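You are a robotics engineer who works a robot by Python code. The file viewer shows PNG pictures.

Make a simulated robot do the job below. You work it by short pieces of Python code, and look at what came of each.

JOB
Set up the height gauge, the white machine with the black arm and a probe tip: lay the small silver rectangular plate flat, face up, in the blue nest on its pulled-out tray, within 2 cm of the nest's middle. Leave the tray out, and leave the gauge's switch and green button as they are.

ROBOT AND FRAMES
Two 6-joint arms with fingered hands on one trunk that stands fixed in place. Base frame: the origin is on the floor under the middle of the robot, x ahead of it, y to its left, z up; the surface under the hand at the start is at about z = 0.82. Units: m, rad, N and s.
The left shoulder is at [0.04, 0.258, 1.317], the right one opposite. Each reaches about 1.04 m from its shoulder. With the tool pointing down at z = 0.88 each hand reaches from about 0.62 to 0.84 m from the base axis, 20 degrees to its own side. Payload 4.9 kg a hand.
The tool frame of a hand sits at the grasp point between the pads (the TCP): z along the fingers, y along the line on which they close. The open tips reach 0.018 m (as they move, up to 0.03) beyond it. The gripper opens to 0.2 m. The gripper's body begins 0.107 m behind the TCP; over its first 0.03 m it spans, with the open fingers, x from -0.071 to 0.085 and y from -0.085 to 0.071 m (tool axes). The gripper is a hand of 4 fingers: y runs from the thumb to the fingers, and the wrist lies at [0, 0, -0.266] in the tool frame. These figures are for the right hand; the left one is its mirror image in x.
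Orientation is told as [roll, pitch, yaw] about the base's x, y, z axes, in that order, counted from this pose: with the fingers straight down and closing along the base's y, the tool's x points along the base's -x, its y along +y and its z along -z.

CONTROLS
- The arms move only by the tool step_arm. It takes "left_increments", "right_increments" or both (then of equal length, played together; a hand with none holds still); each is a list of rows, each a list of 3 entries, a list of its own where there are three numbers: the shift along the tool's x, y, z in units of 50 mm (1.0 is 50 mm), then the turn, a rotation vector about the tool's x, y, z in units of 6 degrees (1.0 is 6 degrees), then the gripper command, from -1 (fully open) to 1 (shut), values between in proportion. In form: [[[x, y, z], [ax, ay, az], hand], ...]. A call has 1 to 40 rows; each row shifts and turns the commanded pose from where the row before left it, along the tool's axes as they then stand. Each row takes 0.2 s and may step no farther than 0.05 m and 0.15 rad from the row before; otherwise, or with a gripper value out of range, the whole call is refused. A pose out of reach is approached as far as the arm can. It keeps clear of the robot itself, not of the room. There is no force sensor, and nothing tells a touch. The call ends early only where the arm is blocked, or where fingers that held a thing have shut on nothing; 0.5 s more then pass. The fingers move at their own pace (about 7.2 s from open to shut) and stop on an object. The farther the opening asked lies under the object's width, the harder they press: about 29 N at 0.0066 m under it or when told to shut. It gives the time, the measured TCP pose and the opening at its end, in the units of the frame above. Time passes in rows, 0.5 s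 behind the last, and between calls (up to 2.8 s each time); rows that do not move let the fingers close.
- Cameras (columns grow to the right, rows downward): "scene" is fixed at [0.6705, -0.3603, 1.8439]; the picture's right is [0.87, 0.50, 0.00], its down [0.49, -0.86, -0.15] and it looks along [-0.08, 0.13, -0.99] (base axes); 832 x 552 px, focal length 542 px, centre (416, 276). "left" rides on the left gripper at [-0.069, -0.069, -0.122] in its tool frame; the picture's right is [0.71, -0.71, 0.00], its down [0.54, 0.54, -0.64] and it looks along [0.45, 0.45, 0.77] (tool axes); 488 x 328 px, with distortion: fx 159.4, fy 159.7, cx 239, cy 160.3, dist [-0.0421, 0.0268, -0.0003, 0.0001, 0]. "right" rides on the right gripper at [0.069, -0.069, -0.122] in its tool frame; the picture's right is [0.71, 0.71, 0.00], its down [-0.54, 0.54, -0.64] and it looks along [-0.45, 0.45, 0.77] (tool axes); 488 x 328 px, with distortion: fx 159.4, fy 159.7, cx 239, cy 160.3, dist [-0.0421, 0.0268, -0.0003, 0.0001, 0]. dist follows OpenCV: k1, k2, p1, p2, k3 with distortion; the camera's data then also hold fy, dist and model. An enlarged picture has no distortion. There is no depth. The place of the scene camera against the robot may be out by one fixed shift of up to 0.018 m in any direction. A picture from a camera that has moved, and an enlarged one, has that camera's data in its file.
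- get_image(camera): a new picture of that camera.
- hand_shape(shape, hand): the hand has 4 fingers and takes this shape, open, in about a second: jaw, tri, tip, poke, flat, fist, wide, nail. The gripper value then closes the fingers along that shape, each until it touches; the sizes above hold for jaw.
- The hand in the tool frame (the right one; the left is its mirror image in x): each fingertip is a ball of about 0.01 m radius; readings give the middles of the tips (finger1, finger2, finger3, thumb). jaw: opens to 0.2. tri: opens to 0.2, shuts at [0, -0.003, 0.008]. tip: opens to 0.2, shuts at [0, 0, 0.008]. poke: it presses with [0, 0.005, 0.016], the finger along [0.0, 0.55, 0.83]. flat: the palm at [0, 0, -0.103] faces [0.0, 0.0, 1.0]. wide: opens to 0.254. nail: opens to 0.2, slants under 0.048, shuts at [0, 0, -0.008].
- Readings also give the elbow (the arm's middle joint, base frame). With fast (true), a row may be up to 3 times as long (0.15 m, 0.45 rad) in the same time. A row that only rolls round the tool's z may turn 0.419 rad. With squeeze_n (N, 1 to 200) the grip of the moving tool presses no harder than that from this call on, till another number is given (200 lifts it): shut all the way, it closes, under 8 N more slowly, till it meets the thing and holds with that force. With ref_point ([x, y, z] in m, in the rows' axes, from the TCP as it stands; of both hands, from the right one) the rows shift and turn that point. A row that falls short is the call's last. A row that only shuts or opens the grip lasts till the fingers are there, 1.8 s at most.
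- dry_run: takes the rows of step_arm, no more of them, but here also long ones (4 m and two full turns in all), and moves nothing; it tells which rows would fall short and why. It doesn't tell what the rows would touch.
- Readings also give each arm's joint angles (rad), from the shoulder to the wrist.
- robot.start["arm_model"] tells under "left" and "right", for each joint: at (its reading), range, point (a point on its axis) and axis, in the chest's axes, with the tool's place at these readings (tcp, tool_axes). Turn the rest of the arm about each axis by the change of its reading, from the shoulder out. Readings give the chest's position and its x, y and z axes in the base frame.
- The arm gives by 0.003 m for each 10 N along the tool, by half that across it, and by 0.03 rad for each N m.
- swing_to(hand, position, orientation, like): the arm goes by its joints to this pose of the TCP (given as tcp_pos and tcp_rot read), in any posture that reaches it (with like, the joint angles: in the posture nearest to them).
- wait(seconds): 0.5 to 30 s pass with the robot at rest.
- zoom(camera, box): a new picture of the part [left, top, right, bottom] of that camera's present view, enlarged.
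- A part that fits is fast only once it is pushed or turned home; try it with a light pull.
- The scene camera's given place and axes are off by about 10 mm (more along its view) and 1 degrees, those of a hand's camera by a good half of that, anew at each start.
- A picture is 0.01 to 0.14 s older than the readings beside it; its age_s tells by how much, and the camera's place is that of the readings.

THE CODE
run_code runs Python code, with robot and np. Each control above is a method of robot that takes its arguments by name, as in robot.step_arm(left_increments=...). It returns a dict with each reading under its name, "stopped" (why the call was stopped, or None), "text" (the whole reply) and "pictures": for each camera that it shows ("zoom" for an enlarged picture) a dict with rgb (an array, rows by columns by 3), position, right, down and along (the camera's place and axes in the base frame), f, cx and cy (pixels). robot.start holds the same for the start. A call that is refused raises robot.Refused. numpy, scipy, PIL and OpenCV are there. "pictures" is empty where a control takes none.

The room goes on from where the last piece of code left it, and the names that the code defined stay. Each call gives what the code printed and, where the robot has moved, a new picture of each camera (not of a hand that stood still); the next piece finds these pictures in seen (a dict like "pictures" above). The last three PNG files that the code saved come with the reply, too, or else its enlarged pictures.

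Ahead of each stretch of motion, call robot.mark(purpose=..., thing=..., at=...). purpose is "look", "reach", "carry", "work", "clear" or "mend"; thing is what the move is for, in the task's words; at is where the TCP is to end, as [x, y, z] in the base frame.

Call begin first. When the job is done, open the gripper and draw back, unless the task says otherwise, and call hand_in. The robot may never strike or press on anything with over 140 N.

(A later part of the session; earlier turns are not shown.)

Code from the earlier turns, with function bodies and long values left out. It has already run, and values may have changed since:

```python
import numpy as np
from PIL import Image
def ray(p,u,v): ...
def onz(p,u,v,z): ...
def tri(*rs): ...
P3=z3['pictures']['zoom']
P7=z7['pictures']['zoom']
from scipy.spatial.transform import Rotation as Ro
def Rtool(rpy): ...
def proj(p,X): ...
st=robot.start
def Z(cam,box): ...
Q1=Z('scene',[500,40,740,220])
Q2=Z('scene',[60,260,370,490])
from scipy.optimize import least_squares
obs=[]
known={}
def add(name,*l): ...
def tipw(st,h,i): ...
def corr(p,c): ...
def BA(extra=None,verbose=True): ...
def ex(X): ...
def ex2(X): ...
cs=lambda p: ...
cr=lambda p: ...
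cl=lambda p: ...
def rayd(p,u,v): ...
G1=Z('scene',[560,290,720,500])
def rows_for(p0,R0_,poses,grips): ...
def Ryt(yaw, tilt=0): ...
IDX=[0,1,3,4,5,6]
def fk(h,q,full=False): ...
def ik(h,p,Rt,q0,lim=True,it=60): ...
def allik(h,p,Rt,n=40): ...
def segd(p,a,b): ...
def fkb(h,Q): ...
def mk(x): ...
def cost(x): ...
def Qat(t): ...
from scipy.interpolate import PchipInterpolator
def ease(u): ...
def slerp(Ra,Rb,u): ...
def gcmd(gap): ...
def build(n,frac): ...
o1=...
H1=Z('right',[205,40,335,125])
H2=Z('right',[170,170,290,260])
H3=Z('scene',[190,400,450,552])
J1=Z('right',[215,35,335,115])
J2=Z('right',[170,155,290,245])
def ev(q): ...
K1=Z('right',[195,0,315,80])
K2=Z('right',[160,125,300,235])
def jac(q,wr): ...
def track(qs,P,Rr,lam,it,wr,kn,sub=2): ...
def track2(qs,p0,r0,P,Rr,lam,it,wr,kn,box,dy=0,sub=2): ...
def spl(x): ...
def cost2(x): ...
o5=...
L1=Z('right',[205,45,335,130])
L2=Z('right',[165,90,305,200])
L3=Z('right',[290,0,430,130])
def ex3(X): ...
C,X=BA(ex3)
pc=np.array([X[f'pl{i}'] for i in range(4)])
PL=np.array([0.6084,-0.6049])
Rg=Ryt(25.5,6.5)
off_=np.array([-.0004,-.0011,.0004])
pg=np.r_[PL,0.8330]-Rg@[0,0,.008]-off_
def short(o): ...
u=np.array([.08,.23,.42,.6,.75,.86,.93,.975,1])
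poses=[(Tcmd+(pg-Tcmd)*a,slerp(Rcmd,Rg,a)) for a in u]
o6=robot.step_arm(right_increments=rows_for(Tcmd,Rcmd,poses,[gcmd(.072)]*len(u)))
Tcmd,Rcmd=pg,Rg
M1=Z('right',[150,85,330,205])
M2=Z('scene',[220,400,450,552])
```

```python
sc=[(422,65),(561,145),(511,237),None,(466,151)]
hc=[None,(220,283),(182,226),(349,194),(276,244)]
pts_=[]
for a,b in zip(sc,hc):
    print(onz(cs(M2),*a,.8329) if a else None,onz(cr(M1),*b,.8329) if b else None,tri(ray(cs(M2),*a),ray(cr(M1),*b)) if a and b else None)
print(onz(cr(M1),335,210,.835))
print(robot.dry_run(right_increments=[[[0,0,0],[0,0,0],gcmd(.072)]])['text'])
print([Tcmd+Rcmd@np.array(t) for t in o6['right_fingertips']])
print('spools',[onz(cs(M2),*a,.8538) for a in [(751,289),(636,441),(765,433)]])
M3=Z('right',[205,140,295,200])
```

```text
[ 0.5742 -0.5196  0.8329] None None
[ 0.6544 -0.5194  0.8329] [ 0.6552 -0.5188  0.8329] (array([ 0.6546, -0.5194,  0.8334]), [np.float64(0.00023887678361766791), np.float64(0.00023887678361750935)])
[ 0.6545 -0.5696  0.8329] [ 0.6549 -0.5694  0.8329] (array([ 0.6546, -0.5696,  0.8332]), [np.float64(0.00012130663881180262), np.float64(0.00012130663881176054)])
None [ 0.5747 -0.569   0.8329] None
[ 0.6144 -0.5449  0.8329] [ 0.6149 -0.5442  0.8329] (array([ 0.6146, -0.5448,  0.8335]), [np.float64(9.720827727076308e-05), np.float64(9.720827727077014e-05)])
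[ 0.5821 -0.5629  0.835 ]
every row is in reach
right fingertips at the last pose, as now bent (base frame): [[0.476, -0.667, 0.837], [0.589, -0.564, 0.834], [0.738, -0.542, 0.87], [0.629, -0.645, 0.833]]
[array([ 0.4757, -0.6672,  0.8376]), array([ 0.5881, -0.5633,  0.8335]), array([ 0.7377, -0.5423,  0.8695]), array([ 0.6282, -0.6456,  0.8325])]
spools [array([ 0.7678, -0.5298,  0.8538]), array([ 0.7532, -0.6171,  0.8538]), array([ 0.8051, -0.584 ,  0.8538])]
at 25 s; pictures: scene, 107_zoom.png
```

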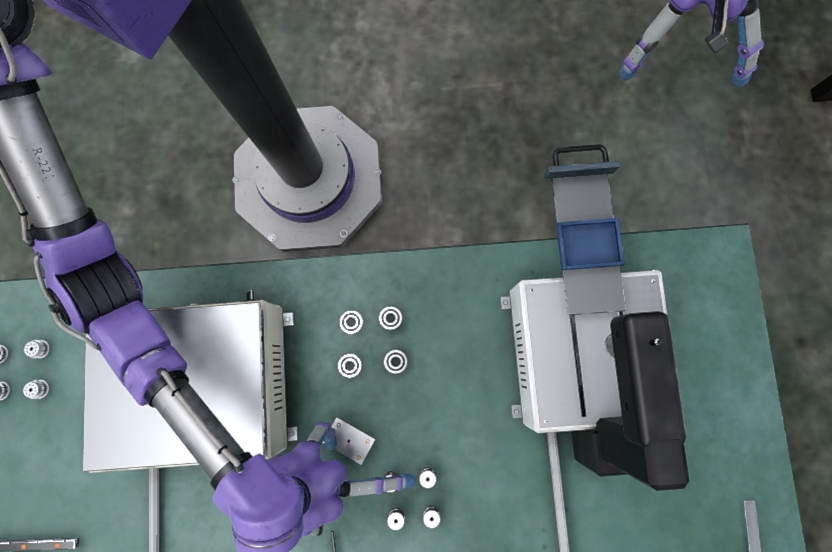

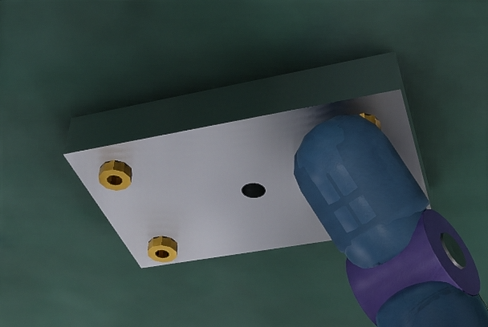

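```python
PL=np.array([0.6146,-0.5445]);Rg=Ryt(-18,6.5)
def handpts(gap=.072):
    L=[]
    for sgn in (1,-1):
        for a in np.linspace(0,1,9): L.append((np.array([sgn*(.05+.096*a+.008*np.sin(np.pi*a)),0,-.125+.112*a]),.0115 if a>.9 else .016))
        r_=gap/2+.01
        for rr_,z_,ra in [(r_,.008,.0115),(r_+.017,-.024,.014),(r_+.033,-.06,.017),(.065,-.09,.016),(.05,-.135,.026)]: L.append((np.array([0,sgn*rr_,z_]),ra))
        L.append((np.array([sgn*.05,0,-.135]),.026))
    L.append((np.array([.074,-.074,-.13]),.025));return np.array([a for a,_ in L]),np.array([b for _,b in L])
eu=np.array([np.cos(np.radians(33.2)),np.sin(np.radians(33.2)),0]);ev_=np.array([eu[1],-eu[0],0])
NC=np.array([.8132,-.0533,0])
def boxd(H,o,lo,hi):
    c=np.stack([(H-o)@eu,(H-o)@ev_,H[...,2]],-1);return np.linalg.norm(np.maximum(0,np.maximum(lo-c,c-hi)),axis=-1)
def clear(p,Rt,gap=.072):
    hp,ra=handpts(gap);H=p+hp@Rt.T
    dm=(boxd(H,np.array([.5235,-.6128,0]),np.array([-.31,-.26,0]),np.array([0,0,.951]))-ra).min()
    ds=min((np.hypot(np.maximum(0,np.linalg.norm(H[:,:2]-X[f'sp{i}'][:2],axis=1)-.016),np.maximum(0,H[:,2]-.854))-ra).min() for i in range(4))
    dg=(boxd(H,NC,np.array([-.12,.05,0]),np.array([.12,.30,.94]))-ra).min()
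    da=(boxd(H,NC,np.array([-.035,.125,.9]),np.array([.035,.40,1.17]))-ra).min()
    return np.array([dm,ds,dg,da,(H[:,2]-ra).min()-.821])
ph=np.r_[PL,0.8600]-Rg@[0,0,.008]-off_
W=np.array([[*Tcmd,25.5],[.608,-.604,.862,25.5],[.632,-.593,.888,25.5],[.682,-.565,.895,23],[.692,-.55,.895,10],[.66,-.545,.893,-8],[.625,-.544,.882,-17],[*ph,-18]])
kw=np.array([0,2,4,6,8,10.5,13,15]);ip=PchipInterpolator(kw,W)
for t in np.arange(0,15.1,.5):
    w_=ip(t);print(t,w_.round(3),clear(w_[:3],Ryt(w_[3],6.5)).round(3))
poses=[(w_[:3],Ryt(w_[3],6.5)) for w_ in ip(np.arange(1,16))]
rr=rows_for(Tcmd,Rcmd,poses,[gcmd(.072)]*15);print(max(np.linalg.norm(r[1]) for r in rr)*np.radians(6))
print(robot.dry_run(right_increments=rr+rows_for(ph,Rg,[(ph-[0,0,.03],Rg),(ph+[0,0,.13],Rg),(np.array([.66,-.2,1.02]),Ryt(5,8)),(np.array([.70,-.1,1.02]),Ryt(15,8)),(np.array([.8132,-.0533,1.0]),Ryt(15,8)),(np.array([.8132,-.0533,.975]),Ryt(15,8))],[0]*6))['text'])
```

```text
0.0 [ 0.608 -0.604  0.841 25.5  ] [0.004 0.012 0.21  0.286 0.   ]
0.5 [ 0.608 -0.604  0.845 25.5  ] [0.004 0.015 0.21  0.286 0.005]
1.0 [ 0.608 -0.604  0.851 25.5  ] [0.004 0.02  0.21  0.285 0.01 ]
1.5 [ 0.608 -0.604  0.856 25.5  ] [0.004 0.024 0.21  0.285 0.016]
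2.0 [ 0.608 -0.604  0.862 25.5  ] [0.004 0.029 0.21  0.285 0.022]
2.5 [ 0.61  -0.603  0.869 25.5  ] [0.005 0.035 0.208 0.282 0.028]
3.0 [ 0.616 -0.6    0.877 25.5  ] [0.006 0.041 0.202 0.276 0.036]
3.5 [ 0.624 -0.597  0.883 25.5  ] [0.007 0.047 0.195 0.267 0.043]
4.0 [ 0.632 -0.593  0.888 25.5  ] [0.008 0.052 0.187 0.258 0.048]
4.5 [ 0.644 -0.587  0.891 25.306] [0.009 0.055 0.176 0.246 0.05 ]
5.0 [ 0.659 -0.579  0.893 24.774] [0.01  0.047 0.162 0.229 0.052]
5.5 [ 0.673 -0.571  0.894 23.98 ] [0.011 0.037 0.149 0.212 0.054]
6.0 [ 0.682 -0.565  0.895 23.   ] [0.014 0.031 0.141 0.202 0.055]
6.5 [ 0.686 -0.56   0.895 21.018] [0.014 0.028 0.138 0.197 0.055]
7.0 [ 0.689 -0.556  0.895 17.681] [0.017 0.027 0.14  0.194 0.055]
7.5 [ 0.691 -0.552  0.895 13.753] [0.024 0.026 0.144 0.193 0.055]
8.0 [ 0.692 -0.55   0.895 10.   ] [0.029 0.025 0.15  0.195 0.055]
8.5 [ 0.69  -0.549  0.895  6.33 ] [0.032 0.026 0.157 0.2   0.054]
9.0 [ 0.684 -0.547  0.895  2.361] [0.033 0.028 0.166 0.209 0.054]
9.5 [ 0.676 -0.546  0.894 -1.573] [0.032 0.033 0.176 0.221 0.054]
10.0 [ 0.668 -0.545  0.894 -5.138] [0.031 0.04  0.187 0.233 0.053]
10.5 [ 0.66  -0.545  0.893 -8.   ] [0.03  0.046 0.195 0.244 0.053]
11.0 [  0.653  -0.545   0.892 -10.404] [0.028 0.053 0.204 0.254 0.051]
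11.5 [  0.645  -0.545   0.89  -12.691] [0.025 0.054 0.212 0.264 0.05 ]
12.0 [  0.637  -0.544   0.888 -14.677] [0.023 0.053 0.22  0.274 0.047]
12.5 [  0.63   -0.544   0.885 -16.175] [0.02  0.052 0.227 0.283 0.044]
13.0 [  0.625  -0.544   0.882 -17.   ] [0.017 0.048 0.231 0.288 0.042]
13.5 [  0.621  -0.544   0.879 -17.396] [0.015 0.045 0.233 0.292 0.039]
14.0 [  0.618  -0.544   0.876 -17.714] [0.013 0.041 0.236 0.295 0.035]
14.5 [  0.616  -0.543   0.872 -17.924] [0.012 0.037 0.237 0.297 0.031]
15.0 [  0.614  -0.543   0.868 -18.   ] [0.011 0.034 0.238 0.299 0.027]
0.1340519238766177
right hand would fall short: row 18, 19, 20 (row 18: joint 5 at its end (1 is at the shoulder); short by 0.247 m and 0.279 rad; another posture of the arm reaches the last pose)
right fingertips at the last pose, as now bent (base frame): [[0.672, -0.091, 0.968], [0.802, -0.01, 0.968], [0.951, -0.017, 1.009], [0.826, -0.098, 0.967]]
at 25 s; pictures: scene
```

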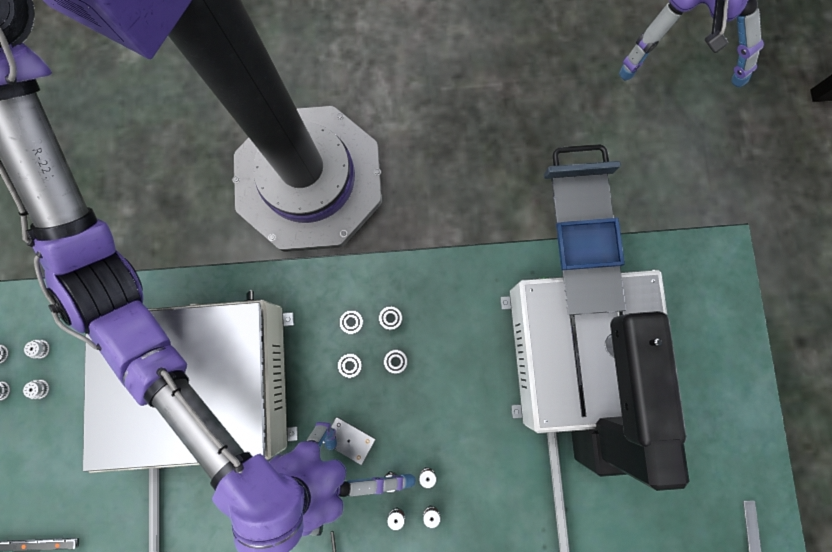

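```python
W=np.array([[*Tcmd,25.5],[.608,-.6045,.862,25.5],[.632,-.600,.888,25.5],[.682,-.576,.895,23],[.692,-.556,.895,10],[.66,-.546,.893,-8],[.625,-.544,.882,-17],[*ph,-18]])
ip=PchipInterpolator(kw,W)
print(np.array([clear(w_[:3],Ryt(w_[3],6.5))[:2] for w_ in ip(np.arange(0,15.1,.5))]).T.round(3))
poses=[(w_[:3],Ryt(w_[3],6.5)) for w_ in ip(np.arange(1,16))]
rr=rows_for(Tcmd,Rcmd,poses,[gcmd(.072)]*15)
robot.mark(purpose='mend',thing='small silver rectangular plate',at=ph.tolist())
o7=robot.step_arm(right_increments=rr);short(o7)
Tcmd,Rcmd=poses[-1]
print(Tcmd,[tipw(o7,'right',i) for i in range(4)])
N1=Z('right',[170,80,320,195]);N2=Z('scene',[220,370,450,530])
```

```text
[[0.004 0.005 0.005 0.005 0.005 0.006 0.008 0.011 0.014 0.017 0.019 0.019
  0.019 0.016 0.015 0.02  0.026 0.03  0.031 0.031 0.03  0.029 0.027 0.025
  0.022 0.02  0.017 0.015 0.013 0.012 0.011]
 [0.012 0.015 0.02  0.024 0.03  0.035 0.041 0.047 0.052 0.055 0.054 0.043
  0.037 0.035 0.031 0.029 0.028 0.028 0.03  0.034 0.04  0.047 0.053 0.054
  0.053 0.052 0.048 0.045 0.041 0.037 0.034]]
t 28.5 None
right_tcp_pos: [0.6143, -0.5434, 0.8693]
right_tcp_rot: [-0.002, -0.117, -0.308]
right_finger_gap: 0.0709
right_shape: tip
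right_fingertips: [[0.1459, 0.0001, -0.0137], [-0.0002, 0.046, 0.009], [-0.1461, 0.0, -0.0125], [0.0005, -0.0461, 0.008]]
right_joint angles: [0.433, 0.606, 0.0, 1.375, 1.283, -2.142, -0.639]
right_elbow: [0.1981, -0.4703, 1.0503]
right joints allow a turn about the tool's z of: [3.491, -2.269]

[ 0.6141 -0.5431  0.8675] [array([ 0.4747, -0.4989,  0.8659]), array([ 0.6294, -0.5   ,  0.8603]), array([ 0.7512, -0.5869,  0.8988]), array([ 0.6007, -0.5875,  0.8614])]
at 28 s; pictures: scene, right, 112_zoom.png, 113_zoom.png
```

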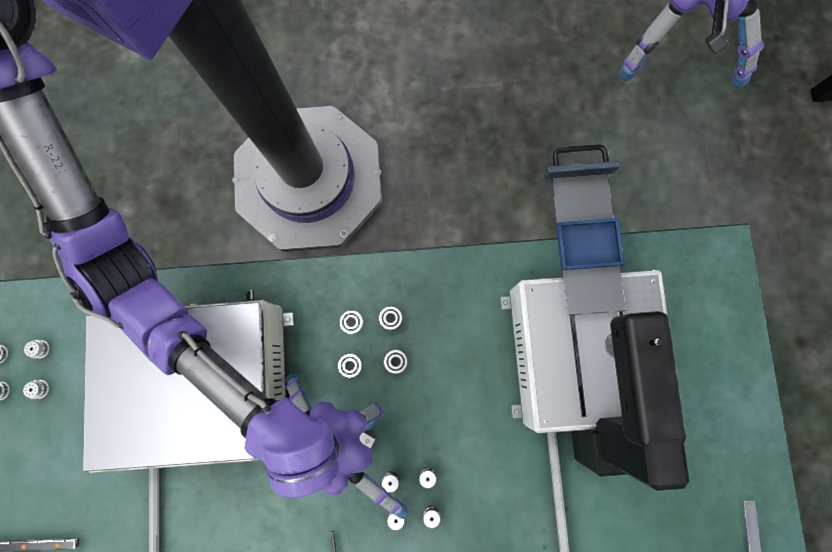

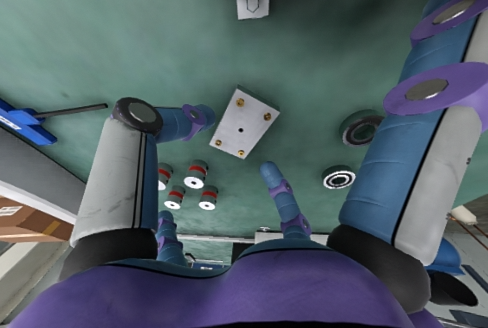

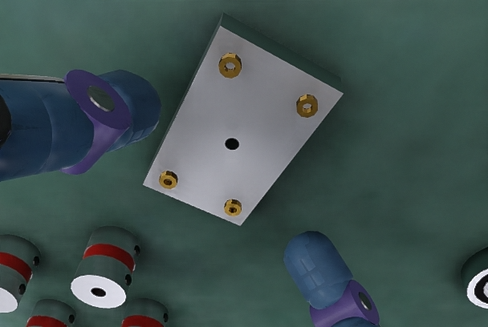

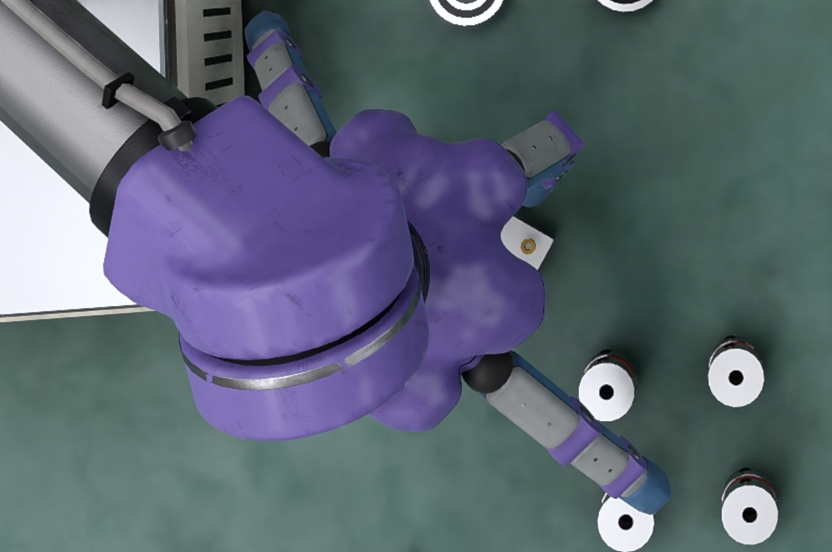

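```python
for i,a in enumerate([(343,93),(241,225),(143,184),(221,25),(232,144)]): add(f'q{i}',('right',N1,a))
for i,(a,b) in enumerate(zip(sc,[None,(142,268),(63,154),(402,90),(254,190)])):
    if a: add(f'q{i}',('scene',M2,a))
    if b: add(f'q{i}',('right',M3,b))
add('q3b',('right',M3,(396,53)),('right',N1,(223,13)))
def ex4(X): return ex3(X)+[(X[f'q{i}'][2]-X['pl4'][2])/.0003 for i in range(5)]+list((X['q3b']-X['q3'])[:2]/.0002)+[(X['q3b'][2]-X['pl0b'][2])/.0002]
C,X=BA(ex4,False);print(C)
for k in ('q0','q1','q2','q3','q4','q3b','n0','n1'): print(k,X[k])
print(onz(cr(N1),232,144,X['q4'][2]))
print(clear(np.r_[PL,0.8315]-Rg@[0,0,.008],Rg))
```

```text
{'scene': array([-0.0014, -0.0053,  0.0027,  0.0032, -0.0127,  0.0187]), 'right': array([-0.0019,  0.0039, -0.0033, -0.0165, -0.0025,  0.0016]), 'left': array([ 0.0027,  0.0006,  0.0034, -0.0015,  0.0074, -0.0055])}
q0 [ 0.5751 -0.5203  0.8334]
q1 [ 0.655  -0.52    0.8333]
q2 [ 0.6552 -0.5704  0.8333]
q3 [ 0.575  -0.5703  0.8334]
q4 [ 0.6151 -0.5454  0.8334]
q3b [ 0.5751 -0.5703  0.8219]
n0 [ 0.7498 -0.0478  0.9616]
n1 [0.8351 0.0071 0.9617]
[ 0.6155 -0.5452  0.8334]
[-0.0158  0.0084  0.2391  0.3011 -0.001 ]
at 28 s; pictures: none, as the robot has not moved
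```

```python
from PIL import ImageDraw
O1=Z('scene',[690,10,745,65])
LC=robot.get_image(camera='left')['pictures']['left']
def housing(p,w=.012,d0=0.0,d1=-.02):
    return np.array([p['position']+p['right']*a*w+p['down']*b*w+p['along']*d for d in (d0,d1) for a,b in [(-1,-1),(1,-1),(1,1),(-1,1)]])
ims=[]
for pic,cam in [(O1,LC),(Q1,st['pictures']['left'])]:
    im=Image.fromarray(pic['rgb']);dr=ImageDraw.Draw(im);uv=[tuple(proj(cs(pic),x)) for x in housing(cam)]
    for i in range(4):
        dr.line([uv[i],uv[(i+1)%4]],'red');dr.line([uv[4+i],uv[4+(i+1)%4]],'yellow');dr.line([uv[i],uv[4+i]],'orange')
    ims.append(im)
ims[0].save('h0.png');ims[1].crop((380,330,560,490)).resize((720,640)).save('h1.png')
print(tri(ray(cr(L3),186,268),ray(cr(J1),452,192),ray(cr(K1),436,287),ray(cs(Q2),533,475),ray(cr(P3),181,78)),X['m0'])
O2=Z('right',[150,0,400,110]);Image.fromarray(O2['rgb']).save('h2.png')
```

```text
(array([ 0.5156, -0.6105,  0.953 ]), [np.float64(0.00013392776925641415), np.float64(0.0012004337564481503), np.float64(0.0010966568103996704), np.float64(0.0005250979569320815), np.float64(0.0012909651023422768)]) [ 0.5154 -0.6115  0.9505]
at 28 s; pictures: h0.png, h1.png, h2.png
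```

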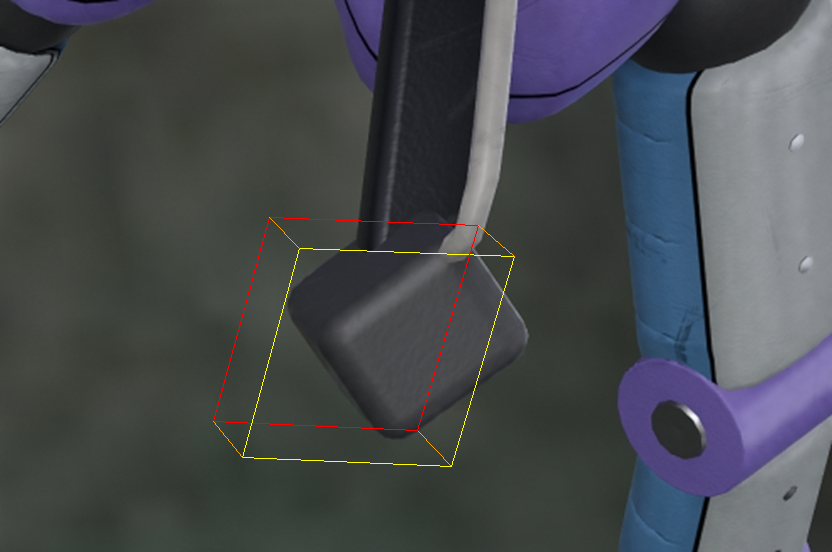

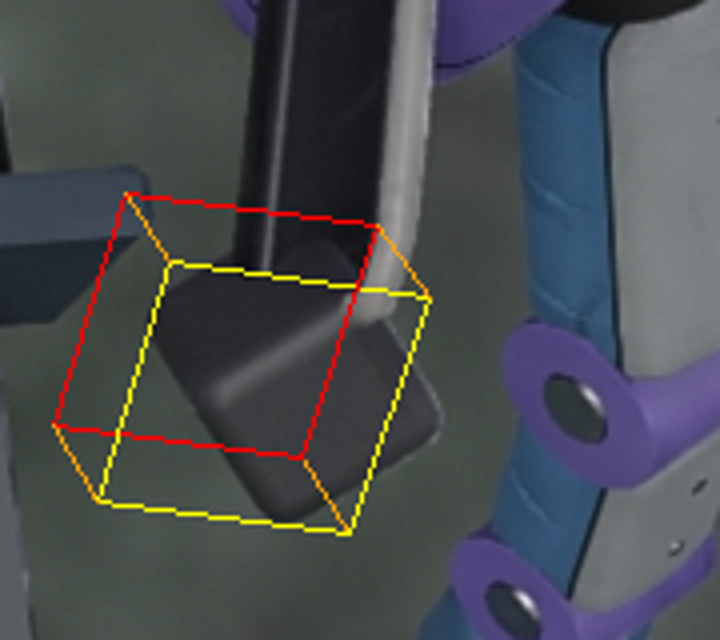

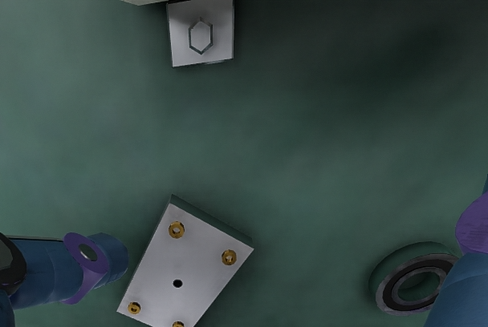

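```python
PL=np.array([.6153,-.5453])
_hp=handpts
def handpts(gap=.072):
    a,b=_hp(gap);a[-1]=[.0753,-.0753,-.1328];b[-1]=.016;return a,b
def clear(p,Rt,gap=.072):
    hp,ra=handpts(gap);H=p+hp@Rt.T
    d1=np.minimum(boxd(H,np.array([.5235,-.6128,0]),np.array([-.31,-.26,0]),np.array([0,0,.941])),boxd(H,np.array([.5165,-.6108,0]),np.array([-.31,-.26,0]),np.array([0,0,.954])))-ra
    ds=min((np.hypot(np.maximum(0,np.linalg.norm(H[:,:2]-X[f'sp{i}'][:2],axis=1)-.016),np.maximum(0,H[:,2]-.8545))-ra).min() for i in range(4))
    dg=(boxd(H,NC,np.array([-.12,.05,0]),np.array([.12,.30,.94]))-ra).min()
    da=(boxd(H,NC,np.array([-.035,.125,.9]),np.array([.035,.40,1.17]))-ra).min()
    return np.array([d1[:-1].min(),d1[-1],ds,dg,da])
for yw in (-16,-17,-18):
  for tl in (2,3.5,5):
    for sh in (0,.003,.005):
        Rt=Ryt(yw,tl);print(yw,tl,sh,clear(np.r_[PL,.8322]+Rt@[0,sh,-.008],Rt)[:3])
```

```text
-16 2 0 [0.0065 0.0027 0.0052]
-16 2 0.003 [0.0087 0.0039 0.0081]
-16 2 0.005 [0.0102 0.0048 0.0092]
-16 3.5 0 [ 0.0062 -0.0003  0.0066]
-16 3.5 0.003 [0.0085 0.0008 0.0093]
-16 3.5 0.005 [0.01   0.0017 0.0111]
-16 5 0 [ 0.006  -0.0033  0.0087]
-16 5 0.003 [ 0.0083 -0.0023  0.0111]
-16 5 0.005 [ 0.0098 -0.0015  0.0128]
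-17 2 0 [0.0084 0.0028 0.0028]
-17 2 0.003 [0.0107 0.004  0.0056]
-17 2 0.005 [0.0122 0.005  0.0075]
-17 3.5 0 [ 0.0082 -0.0002  0.0044]
-17 3.5 0.003 [0.0105 0.001  0.007 ]
-17 3.5 0.005 [0.012  0.0019 0.0088]
-17 5 0 [ 0.008  -0.0032  0.0067]
-17 5 0.003 [ 0.0103 -0.0021  0.0091]
-17 5 0.005 [ 0.0118 -0.0013  0.0107]
-18 2 0 [0.0104 0.0029 0.0005]
-18 2 0.003 [0.0127 0.0042 0.0033]
-18 2 0.005 [0.0143 0.0052 0.0051]
-18 3.5 0 [ 0.0102 -0.0001  0.0024]
-18 3.5 0.003 [0.0125 0.0012 0.0048]
-18 3.5 0.005 [0.0141 0.0021 0.0066]
-18 5 0 [ 0.01  -0.003  0.005]
-18 5 0.003 [ 0.0123 -0.0019  0.0071]
-18 5 0.005 [ 0.0139 -0.001   0.0086]
at 28 s; pictures: none, as the robot has not moved
```

```python
Rg=Ryt(-16.2,1.5)
pg=np.r_[PL,.8310]+Rg@[0,.005,-.0085]
u=[.25,.6,.85,1]
poses=[(np.r_[(Tcmd+(pg-Tcmd)*min(1,a*1.5))[:2],Tcmd[2]+(pg[2]-Tcmd[2])*a],slerp(Rcmd,Rg,min(1,a*1.3))) for a in u]
robot.mark(purpose='reach',thing='small silver rectangular plate',at=pg.tolist())
o8=robot.step_arm(right_increments=rows_for(Tcmd,Rcmd,poses,[gcmd(.072)]*4));short(o8)
Tcmd,Rcmd=pg,Rg
tp=[tipw(o8,'right',i) for i in range(4)];print(Tcmd,tp)
U1=Z('right',[170,85,320,200])
```

```text
t 29.7 None
right_tcp_pos: [0.617, -0.5398, 0.8402]
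right_tcp_rot: [0.002, -0.028, -0.281]
right_finger_gap: 0.0709
right_shape: tip
right_fingertips: [[0.1459, 0.0001, -0.0137], [-0.0001, 0.0457, 0.0074], [-0.1461, 0.0, -0.0125], [0.0005, -0.0461, 0.008]]
right_joint angles: [0.51, 0.545, 0.0, 1.22, 1.239, -2.173, -0.712]
right_elbow: [0.2238, -0.4516, 1.0536]
right joints allow a turn about the tool's z of: [3.665, -2.269]

[ 0.6165 -0.5404  0.8395] [array([ 0.4765, -0.4992,  0.8498]), array([ 0.63  , -0.496 ,  0.8329]), array([ 0.757 , -0.5802,  0.8568]), array([ 0.604 , -0.584 ,  0.8321])]
at 30 s; pictures: scene, right, 119_zoom.png
```

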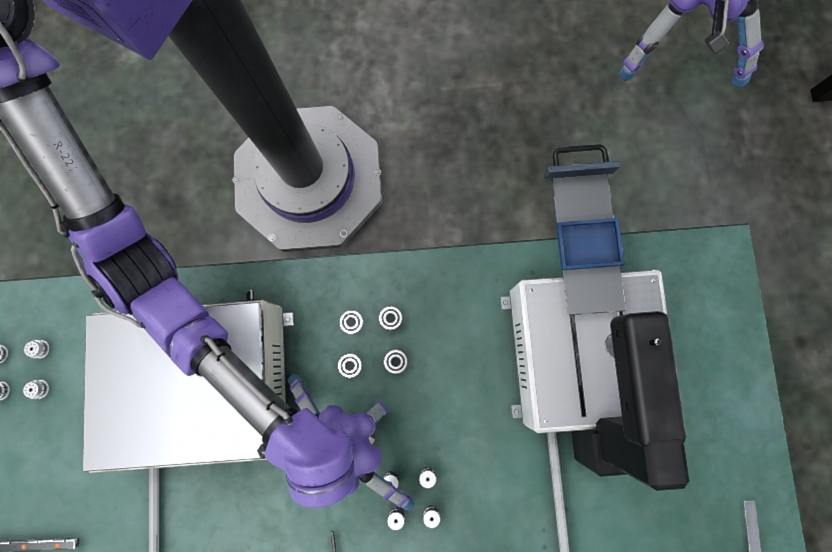

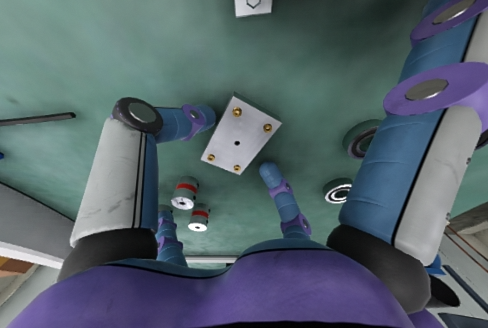

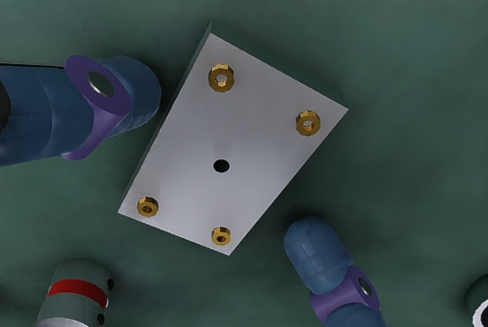

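```python
pg2=pg-[0,0,.0006]
o9=robot.step_arm(right_increments=rows_for(Tcmd,Rcmd,[(pg2,Rg)],[1])+[[[0,0,0],[0,0,0],1]],squeeze_n=15);short(o9)
Tcmd=pg2
print([tipw(o9,'right',i) for i in range(4)])
U2=Z('right',[170,85,320,200])
```

```text
t 31.8 None
right_tcp_pos: [0.6165, -0.5415, 0.8387]
right_tcp_rot: [-0.002, -0.027, -0.283]
right_finger_gap: 0.0508
right_shape: tip
right_fingertips: [[0.1255, 0.0006, 0.0011], [-0.001, 0.0291, 0.0072], [-0.1265, 0.0003, 0.0008], [0.0007, -0.0374, 0.0072]]
right_joint angles: [0.506, 0.545, 0.0, 1.222, 1.234, -2.169, -0.714]
right_elbow: [0.2234, -0.4522, 1.0509]
right joints allow a turn about the tool's z of: [3.665, -2.269]

[array([ 0.4962, -0.5059,  0.8342]), array([ 0.6258, -0.5139,  0.8315]), array([ 0.738 , -0.5765,  0.8413]), array([ 0.6056, -0.5773,  0.8316])]
at 32 s; pictures: scene, right, 122_zoom.png
```

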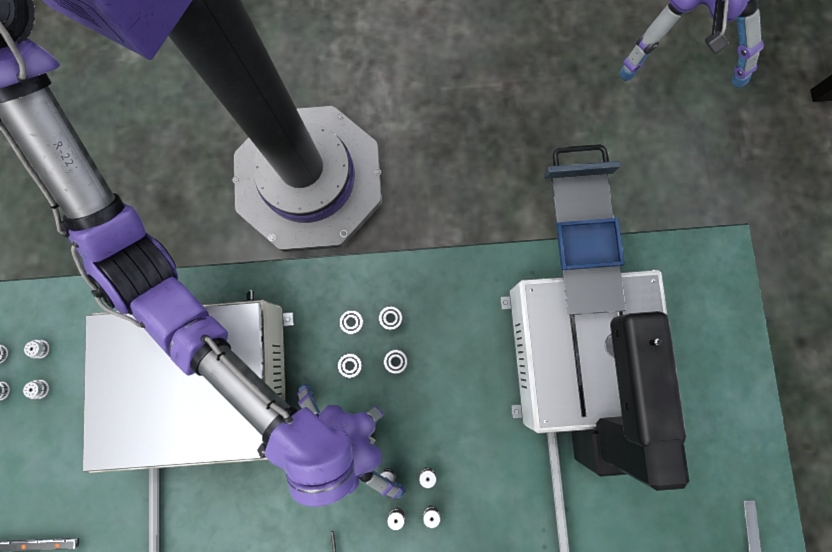

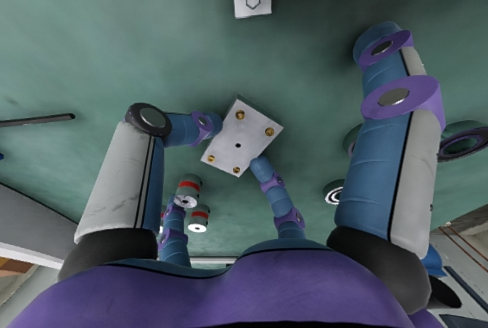

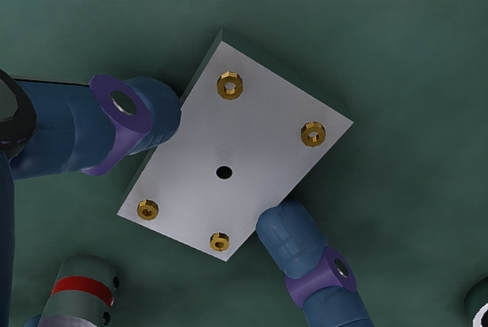

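```python
print(robot.dry_run(right_increments=[[[0,0,0],[0,0,0],1]])['text'])
g=robot.get_image(camera='right');print(g['text'],g.keys())
V1=Z('right',[145,165,235,245]);V2=Z('scene',[360,455,460,540])
```

```text
every row is in reach
right fingertips at the last pose, as now bent (base frame): [[0.503, -0.507, 0.831], [0.626, -0.513, 0.832], [0.729, -0.573, 0.837], [0.606, -0.576, 0.832]]
taken dict_keys(['stopped', 'text', 'taken', 'pictures'])
at 32 s; pictures: scene, 126_zoom.png, 127_zoom.png
```

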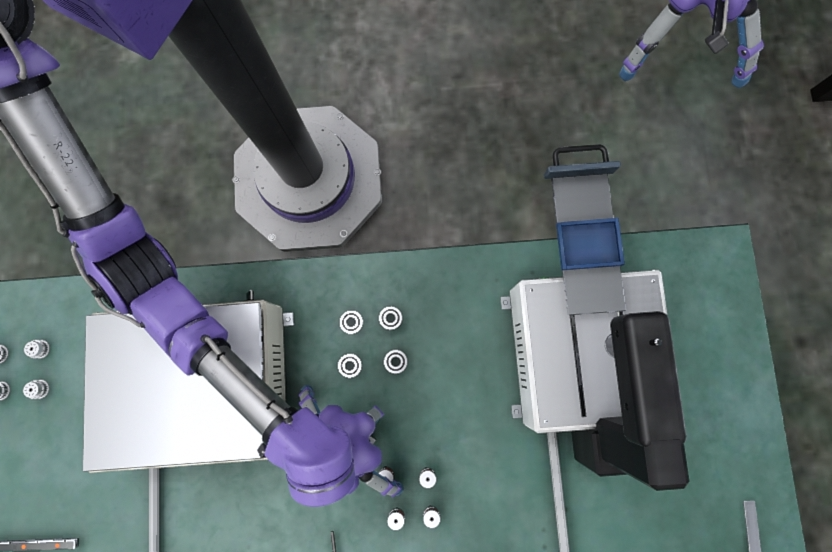

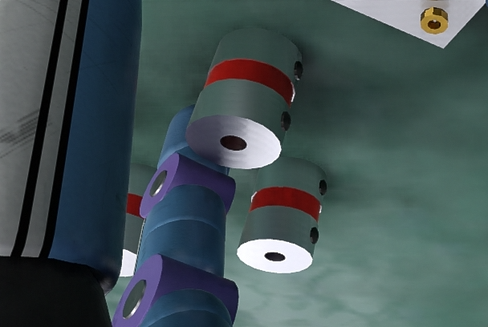

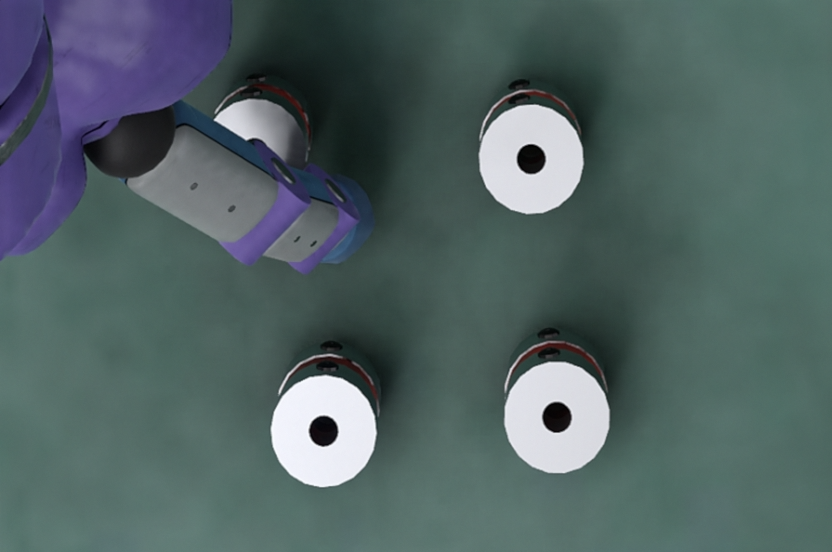

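```python
print(robot.dry_run(right_increments=[[[0,0,0],[0,0,0],1]])['text'])
print('spool',onz(cr(V1),233,143,.854),X['sp0'])
pc=np.array([onz(cr(U2),*a,.8334) for a in [(353,122),(226,262),(117,214),(223,41)]])
print(pc.mean(0),[(np.linalg.norm(pc[i]-pc[i-1]).round(4),np.degrees(np.arctan2(*(pc[i]-pc[i-1])[1::-1])).round(1)) for i in range(4)])
qn=np.array(o9['right_joint angles'])
for p,yw in [([.62,-.54,.98],-16),([.63,-.42,1.0],-10),([.65,-.3,1.01],0),([.68,-.2,1.02],10),([.73,-.11,1.02],19),([.8132,-.0533,1.01],19),([.8132,-.0533,.978],19)]:
    for tl in (2,7,8,12,16):
        q,e=ik('right',np.array(p),Ryt(yw,tl),qn,lim=False);print(p,tl,q[IDX].round(2),round(e,4),clear(np.array(p),Ryt(yw,tl),.05).round(3))
V3=Z('scene',[360,455,460,540])
```

```text
every row is in reach
right fingertips at the last pose, as now bent (base frame): [[0.503, -0.507, 0.831], [0.626, -0.513, 0.832], [0.729, -0.573, 0.837], [0.606, -0.576, 0.832]]
spool [ 0.7072 -0.5665  0.854 ] [ 0.7148 -0.5669  0.8543]
[ 0.6175 -0.5445  0.8334] [(np.float64(0.0496), np.float64(87.0)), (np.float64(0.0804), np.float64(-2.4)), (np.float64(0.0505), np.float64(-93.6)), (np.float64(0.0799), np.float64(177.0))]
[0.62, -0.54, 0.98] 2 [ 0.64  0.61  1.37  1.66 -2.67 -0.3 ] 0.0 [0.034 0.141 0.134 0.236 0.287]
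[0.62, -0.54, 0.98] 7 [ 0.56  0.66  1.47  1.58 -2.5  -0.39] 0.0 [0.025 0.133 0.135 0.24  0.288]
[0.62, -0.54, 0.98] 8 [ 0.55  0.67  1.48  1.56 -2.47 -0.41] 0.0 [0.024 0.131 0.135 0.241 0.289]
[0.62, -0.54, 0.98] 12 [ 0.48  0.71  1.56  1.51 -2.33 -0.46] 0.0 [0.02  0.124 0.135 0.244 0.29 ]
[0.62, -0.54, 0.98] 16 [ 0.42  0.75  1.62  1.45 -2.2  -0.5 ] 0.0 [0.017 0.117 0.135 0.248 0.292]
[0.63, -0.42, 1.0] 2 [ 0.66  0.39  1.52  2.02 -3.19  0.23] 0.0518 [0.096 0.182 0.166 0.139 0.202]
[0.63, -0.42, 1.0] 7 [ 0.6   0.41  1.61  1.81 -2.98  0.02] 0.0 [0.09  0.171 0.176 0.147 0.203]
[0.63, -0.42, 1.0] 8 [ 0.58  0.42  1.63  1.74 -2.9  -0.05] 0.0 [0.089 0.169 0.176 0.149 0.204]
[0.63, -0.42, 1.0] 12 [ 0.53  0.44  1.7   1.57 -2.7  -0.21] 0.0 [0.086 0.161 0.176 0.156 0.205]
[0.63, -0.42, 1.0] 16 [ 0.48  0.47  1.76  1.46 -2.54 -0.31] 0.0 [0.084 0.152 0.176 0.164 0.208]
[0.65, -0.3, 1.01] 2 [ 0.72  0.1   1.53  1.63 -3.17 -0.04] 0.0871 [0.16  0.239 0.247 0.082 0.103]
[0.65, -0.3, 1.01] 7 [ 0.66  0.11  1.62  1.61 -3.09 -0.07] 0.0548 [0.156 0.227 0.247 0.094 0.105]
[0.65, -0.3, 1.01] 8 [ 0.64  0.11  1.64  1.78 -3.21  0.1 ] 0.0469 [0.155 0.225 0.247 0.097 0.106]
[0.65, -0.3, 1.01] 12 [ 0.6   0.12  1.7   1.6  -3.04 -0.08] 0.0 [0.153 0.215 0.246 0.107 0.108]
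[0.65, -0.3, 1.01] 16 [ 0.55  0.13  1.77  1.35 -2.77 -0.33] 0.0 [0.151 0.205 0.246 0.117 0.111]
[0.68, -0.2, 1.02] 2 [ 0.8  -0.12  1.4   1.54 -3.18 -0.08] 0.0599 [0.233 0.309 0.319 0.086 0.018]
[0.68, -0.2, 1.02] 7 [ 0.74 -0.12  1.49  1.26 -2.92 -0.37] 0.0077 [0.229 0.296 0.319 0.086 0.02 ]
[0.68, -0.2, 1.02] 8 [ 0.73 -0.12  1.51  1.66 -3.32  0.03] 0.003 [0.229 0.293 0.319 0.086 0.02 ]
[0.68, -0.2, 1.02] 12 [ 0.68 -0.12  1.58  1.21 -2.86 -0.43] 0.0 [0.227 0.283 0.319 0.085 0.023]
[0.68, -0.2, 1.02] 16 [ 0.64 -0.12  1.65  1.08 -2.7  -0.58] 0.0 [0.226 0.273 0.319 0.085 0.026]
[0.73, -0.11, 1.02] 2 [ 0.96 -0.25  1.07  1.87 -3.61  0.25] 0.0 [0.318 0.391 0.389 0.062 0.074]
[0.73, -0.11, 1.02] 7 [ 0.89 -0.25  1.2   0.91 -2.6  -0.72] 0.0 [0.314 0.378 0.388 0.062 0.075]
[0.73, -0.11, 1.02] 8 [ 0.87 -0.25  1.22  0.89 -2.58 -0.74] 0.0 [0.314 0.376 0.388 0.062 0.075]
[0.73, -0.11, 1.02] 12 [ 0.82 -0.26  1.31  0.84 -2.5  -0.81] 0.0 [0.313 0.365 0.388 0.062 0.076]
[0.73, -0.11, 1.02] 16 [ 0.77 -0.26  1.39  0.78 -2.43 -0.88] 0.0 [0.312 0.355 0.386 0.062 0.077]
[0.8132, -0.0533, 1.01] 2 [ 1.45 -0.25  0.13  0.55 -1.87 -1.06] 0.0381 [0.411 0.478 0.438 0.053 0.043]
[0.8132, -0.0533, 1.01] 7 [ 1.3  -0.26  0.41  0.57 -1.94 -1.03] 0.0 [0.409 0.465 0.436 0.053 0.044]
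[0.8132, -0.0533, 1.01] 8 [ 1.25 -0.26  0.49  0.57 -1.97 -1.02] 0.0 [0.409 0.463 0.435 0.053 0.044]
[0.8132, -0.0533, 1.01] 12 [ 1.13 -0.27  0.71  0.57 -2.01 -1.02] 0.0 [0.408 0.453 0.432 0.053 0.045]
[0.8132, -0.0533, 1.01] 16 [ 1.04 -0.28  0.86  0.55 -2.   -1.04] 0.0 [0.408 0.443 0.426 0.053 0.046]
[0.8132, -0.0533, 0.978] 2 [ 1.37 -0.25  0.19  0.52 -1.85 -1.06] 0.0411 [0.407 0.467 0.424 0.023 0.043]
[0.8132, -0.0533, 0.978] 7 [ 1.29 -0.26  0.35  0.52 -1.84 -1.08] 0.0 [0.405 0.454 0.42  0.022 0.044]
[0.8132, -0.0533, 0.978] 8 [ 1.23 -0.26  0.45  0.53 -1.88 -1.07] 0.0 [0.405 0.452 0.419 0.022 0.044]
[0.8132, -0.0533, 0.978] 12 [ 1.1  -0.27  0.68  0.53 -1.93 -1.06] 0.0 [0.405 0.442 0.413 0.022 0.045]
[0.8132, -0.0533, 0.978] 16 [ 1.01 -0.28  0.84  0.51 -1.92 -1.08] 0.0 [0.407 0.432 0.408 0.023 0.046]
at 32 s; pictures: scene, 130_zoom.png
```

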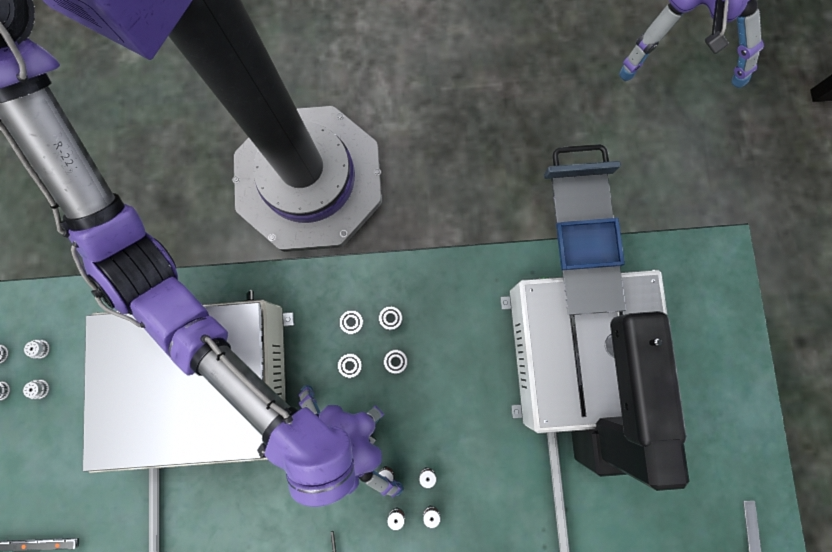

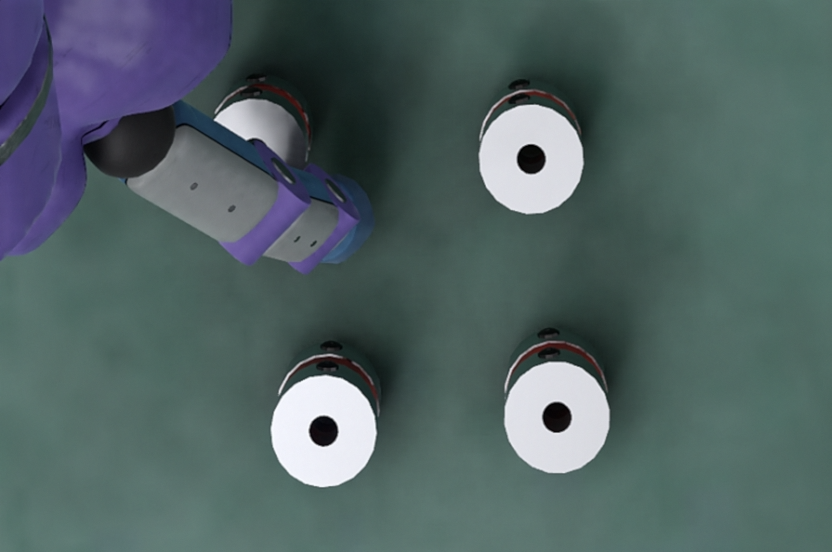

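```python
robot.mark(purpose='carry',thing='small silver rectangular plate',at=[0.813,-0.053,0.98])
poses=[(Tcmd+np.array(d),Rcmd) for d in [(.001,-.0005,.007),(.005,-.002,.02),(.009,-.003,.036),(.011,-.003,.05)]]
o10=robot.step_arm(right_increments=rows_for(Tcmd,Rcmd,poses,[1]*4));short(o10)
Tcmd=poses[-1][0]
print([tipw(o10,'right',i) for i in range(4)])
U3=Z('right',[170,85,320,200])
```

```text
t 33.5 None
right_tcp_pos: [0.627, -0.5428, 0.8898]
right_tcp_rot: [0.0, -0.027, -0.283]
right_finger_gap: 0.0504
right_shape: tip
right_fingertips: [[0.1169, -0.0001, 0.007], [-0.001, 0.0291, 0.0072], [-0.116, -0.0002, 0.0059], [0.0007, -0.0374, 0.0072]]
right_joint angles: [0.576, 0.559, 0.0, 1.241, 1.33, -2.313, -0.62]
right_elbow: [0.2409, -0.4569, 1.0685]
right joints allow a turn about the tool's z of: [3.491, -2.269]

[array([ 0.5149, -0.5103,  0.8796]), array([ 0.6363, -0.5152,  0.8826]), array([ 0.7384, -0.5754,  0.887 ]), array([ 0.6161, -0.5786,  0.8826])]
at 33 s; pictures: scene, right, 133_zoom.png
```

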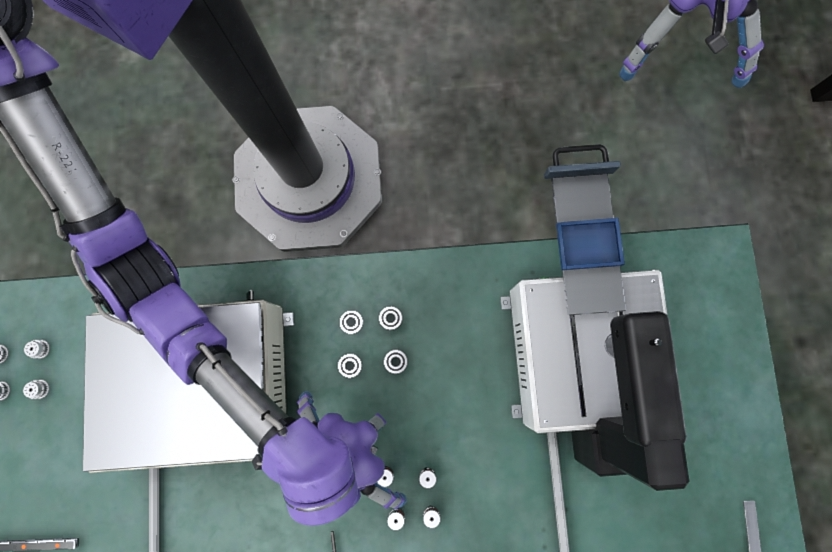

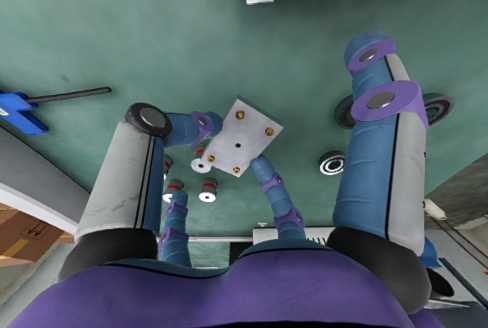

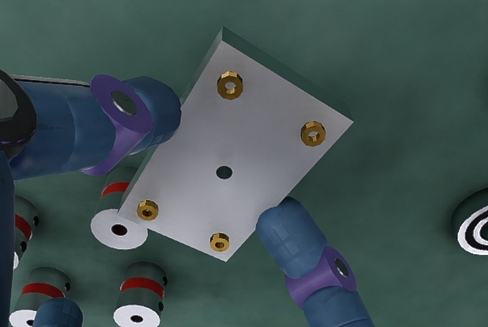

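```python
PLC=np.array([[-.04,.025,0],[.04,.025,0],[.04,-.025,0],[-.04,-.025,0],[0,0,0]])
def pnp(pic,uv,p0,yaw0):
    pic=cr(pic)
    f=lambda x:np.concatenate([proj(pic,x[:3]+Ro.from_euler('xyz',x[3:],degrees=True).apply(a))-b for a,b in zip(PLC,uv) if b])
    so=least_squares(f,np.r_[p0,0,0,yaw0],x_scale=[.001]*3+[1]*3);return so.x,np.abs(so.fun).max()
print(pnp(U2,[(353,122),(226,262),(117,214),(223,41),(224,172)],[.617,-.544,.833],0))
T9=np.array(o9['right_tcp_pos']);R9=Rtool(o9['right_tcp_rot'])
pin=R9.T@(np.array([.6175,-.5445,.8334])-T9);Rin=R9.T@Ro.from_euler('z',-3,degrees=True).as_matrix();print(pin)
zt=X['n0'][2];inn=np.array([onz(cs(P7),*a,zt) for a in [(231,165),(579,139),(614,401),(261,428)]]);NC=np.r_[inn.mean(0)[:2],0]
print(NC,zt,[np.degrees(np.arctan2(*(inn[i]-inn[i-1])[1::-1])).round(1) for i in range(4)])
Rn=Ryt(19.8,7.5);print(Ro.from_matrix(Rn@Rin).as_euler('xyz',degrees=True))
pa=np.r_[NC[:2],zt+.012+.035]-Rn@pin;print(pa)
def handpts(gap=.05):
    a,b=_hp(gap);a[-1]=[.0753,-.0753,-.1328];b[-1]=.016
    ex_=[[s_*(.05+.0665*t+.01*np.sin(np.pi*t)),0,-.125+.132*t] for s_ in (1,-1) for t in np.linspace(0,1,7)]
    return np.r_[ex_,a],np.r_[[.014]*14,b]
def armclear(q):
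    pts=fk('right',q,True)[2];H=np.array([pts[3]+(pts[5]-pts[3])*t for t in np.linspace(0,1,12)])
    return (boxd(H,np.array([.5235,-.6128,0]),np.array([-.31,-.27,0]),np.array([0,0,.954]))-.075).min()
W=np.array([[*Tcmd,-16.2,1.5],[.637,-.51,.945,-15,5],[.64,-.42,1.0,-10,14],[.642,-.30,1.025,-1,20],[.662,-.19,1.035,10,18],[.725,-.105,1.035,18,12],[.79,-.062,1.025,19.8,8.5],[*pa,19.8,7.5]])
kw=np.array([0,3.5,7,10.5,14,17.5,20.5,23]);ip=PchipInterpolator(kw,W);q=np.array(o10['right_joint angles']);poses=[]
for t in range(1,24):
    w_=ip(t);Rt=Ryt(*w_[3:]);q,e=ik('right',w_[:3],Rt,q);poses.append((w_[:3],Rt))
    print(t,w_.round(3),q[IDX].round(2),round(e,4),clear(w_[:3],Rt,.05).round(3),armclear(q).round(3))
rr=rows_for(Tcmd,Rcmd,poses,[1]*23);print(max(np.linalg.norm(r[1]) for r in rr)*np.radians(6),[round(np.linalg.norm(r[0]),2) for r in rr])
print(robot.dry_run(right_increments=rr+rows_for(pa,Rn,[(pa-[0,0,.04],Rn)],[1]))['text'])
```

```text
(array([ 0.6179, -0.5444,  0.8327,  0.6064, -0.6768, -2.9154]), np.float64(0.46862904150634677))
[-0.0017 -0.0026  0.0054]
[ 0.814  -0.0536  0.    ] 0.9616222571801264 [np.float64(122.8), np.float64(33.1), np.float64(-57.0), np.float64(-146.8)]
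[-1.2544 -5.8209 33.0875]
[ 0.8109 -0.0519  1.0137]
1 [  0.631  -0.539   0.905 -16.075   2.009] [ 0.59  0.56  1.26  1.36 -2.36 -0.58] 0.0 [0.023 0.069 0.035 0.221 0.278] 0.044
2 [  0.634  -0.529   0.921 -15.743   2.996] [ 0.59  0.55  1.31  1.39 -2.41 -0.53] 0.0 [0.03  0.085 0.054 0.211 0.27 ] 0.044
3 [  0.636  -0.517   0.937 -15.27    4.29 ] [ 0.59  0.55  1.36  1.43 -2.45 -0.48] 0.0 [0.038 0.101 0.071 0.2   0.26 ] 0.043
4 [  0.638  -0.502   0.953 -14.632   5.902] [ 0.58  0.54  1.43  1.46 -2.5  -0.42] 0.0 [0.047 0.116 0.09  0.189 0.25 ] 0.04
5 [  0.639  -0.479   0.971 -13.436   8.492] [ 0.56  0.52  1.52  1.48 -2.53 -0.37] 0.0 [0.061 0.132 0.113 0.174 0.235] 0.035
6 [  0.639  -0.45    0.987 -11.816  11.46 ] [ 0.55  0.49  1.61  1.49 -2.57 -0.33] 0.0 [0.077 0.147 0.141 0.16  0.217] 0.03
7 [  0.64  -0.42   1.   -10.    14.  ] [ 0.53  0.44  1.69  1.48 -2.6  -0.3 ] 0.0 [0.093 0.16  0.169 0.15  0.199] 0.027
8 [ 0.641 -0.388  1.009 -7.856 16.239] [ 0.52  0.37  1.76  1.45 -2.64 -0.29] 0.0 [0.108 0.171 0.197 0.141 0.179] 0.028
9 [ 0.641 -0.352  1.017 -5.253 18.394] [ 0.51  0.29  1.82  1.4  -2.67 -0.3 ] 0.0 [0.124 0.182 0.223 0.132 0.157] 0.039
10 [ 0.642 -0.317  1.023 -2.425 19.794] [ 0.51  0.19  1.85  1.34 -2.7  -0.33] 0.0 [0.141 0.195 0.247 0.125 0.134] 0.058
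11 [ 0.643 -0.284  1.027  0.486 19.942] [ 0.52  0.09  1.86  1.3  -2.76 -0.35] 0.0 [0.159 0.21  0.27  0.118 0.111] 0.08
12 [ 0.647 -0.251  1.031  3.743 19.528] [ 0.54 -0.    1.84  1.26 -2.8  -0.39] 0.0 [0.18  0.229 0.294 0.113 0.085] 0.104
13 [ 0.654 -0.219  1.034  7.046 18.834] [ 0.57 -0.09  1.8   1.19 -2.81 -0.44] 0.0 [0.202 0.249 0.318 0.111 0.059] 0.128
14 [ 0.662 -0.19   1.035 10.    18.   ] [ 0.6  -0.16  1.75  1.11 -2.78 -0.52] 0.0 [0.225 0.27  0.339 0.109 0.048] 0.151
15 [ 0.675 -0.163  1.035 12.745 16.655] [ 0.64 -0.22  1.67  1.03 -2.74 -0.59] 0.0 [0.249 0.295 0.358 0.098 0.052] 0.17
16 [ 0.694 -0.137  1.035 15.365 14.723] [ 0.71 -0.25  1.55  0.96 -2.69 -0.66] 0.0 [0.277 0.325 0.375 0.083 0.066] 0.183
17 [ 0.715 -0.115  1.035 17.375 12.787] [ 0.79 -0.27  1.4   0.9  -2.61 -0.71] 0.0 [0.305 0.357 0.392 0.078 0.077] 0.195
18 [ 0.736 -0.096  1.035 18.458 11.302] [ 0.87 -0.28  1.26  0.84 -2.52 -0.77] 0.0 [0.33  0.385 0.406 0.078 0.083] 0.207
19 [ 0.76  -0.079  1.031 19.251  9.952] [ 0.96 -0.28  1.07  0.76 -2.4  -0.84] 0.0 [0.358 0.414 0.42  0.075 0.069] 0.223
20 [ 0.782 -0.066  1.027 19.732  8.867] [ 1.06 -0.28  0.88  0.7  -2.26 -0.9 ] 0.0 [0.38  0.438 0.43  0.071 0.055] 0.242
21 [ 0.796 -0.059  1.023 19.8    8.212] [ 1.14 -0.27  0.73  0.65 -2.16 -0.95] 0.0 [0.394 0.452 0.434 0.066 0.05 ] 0.259
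22 [ 0.806 -0.054  1.019 19.8    7.73 ] [ 1.21 -0.27  0.59  0.61 -2.06 -0.99] 0.0 [0.404 0.461 0.436 0.062 0.048] 0.276
23 [ 0.811 -0.052  1.014 19.8    7.5  ] [ 1.26 -0.27  0.49  0.59 -1.99 -1.02] 0.0 [0.408 0.465 0.436 0.057 0.047] 0.288
0.05901997893919129 [np.float64(0.34), np.float64(0.38), np.float64(0.41), np.float64(0.45), np.float64(0.58), np.float64(0.66), np.float64(0.65), np.float64(0.67), np.float64(0.72), np.float64(0.72), np.float64(0.67), np.float64(0.67), np.float64(0.65), np.float64(0.6), np.float64(0.6), np.float64(0.64), np.float64(0.62), np.float64(0.56), np.float64(0.6), np.float64(0.52), np.float64(0.31), np.float64(0.24), np.float64(0.15)]
every row is in reach
right fingertips at the last pose, as now bent (base frame): [[0.703, -0.091, 0.953], [0.803, -0.024, 0.967], [0.92, -0.012, 0.984], [0.824, -0.086, 0.967]]
at 33 s; pictures: scene
```

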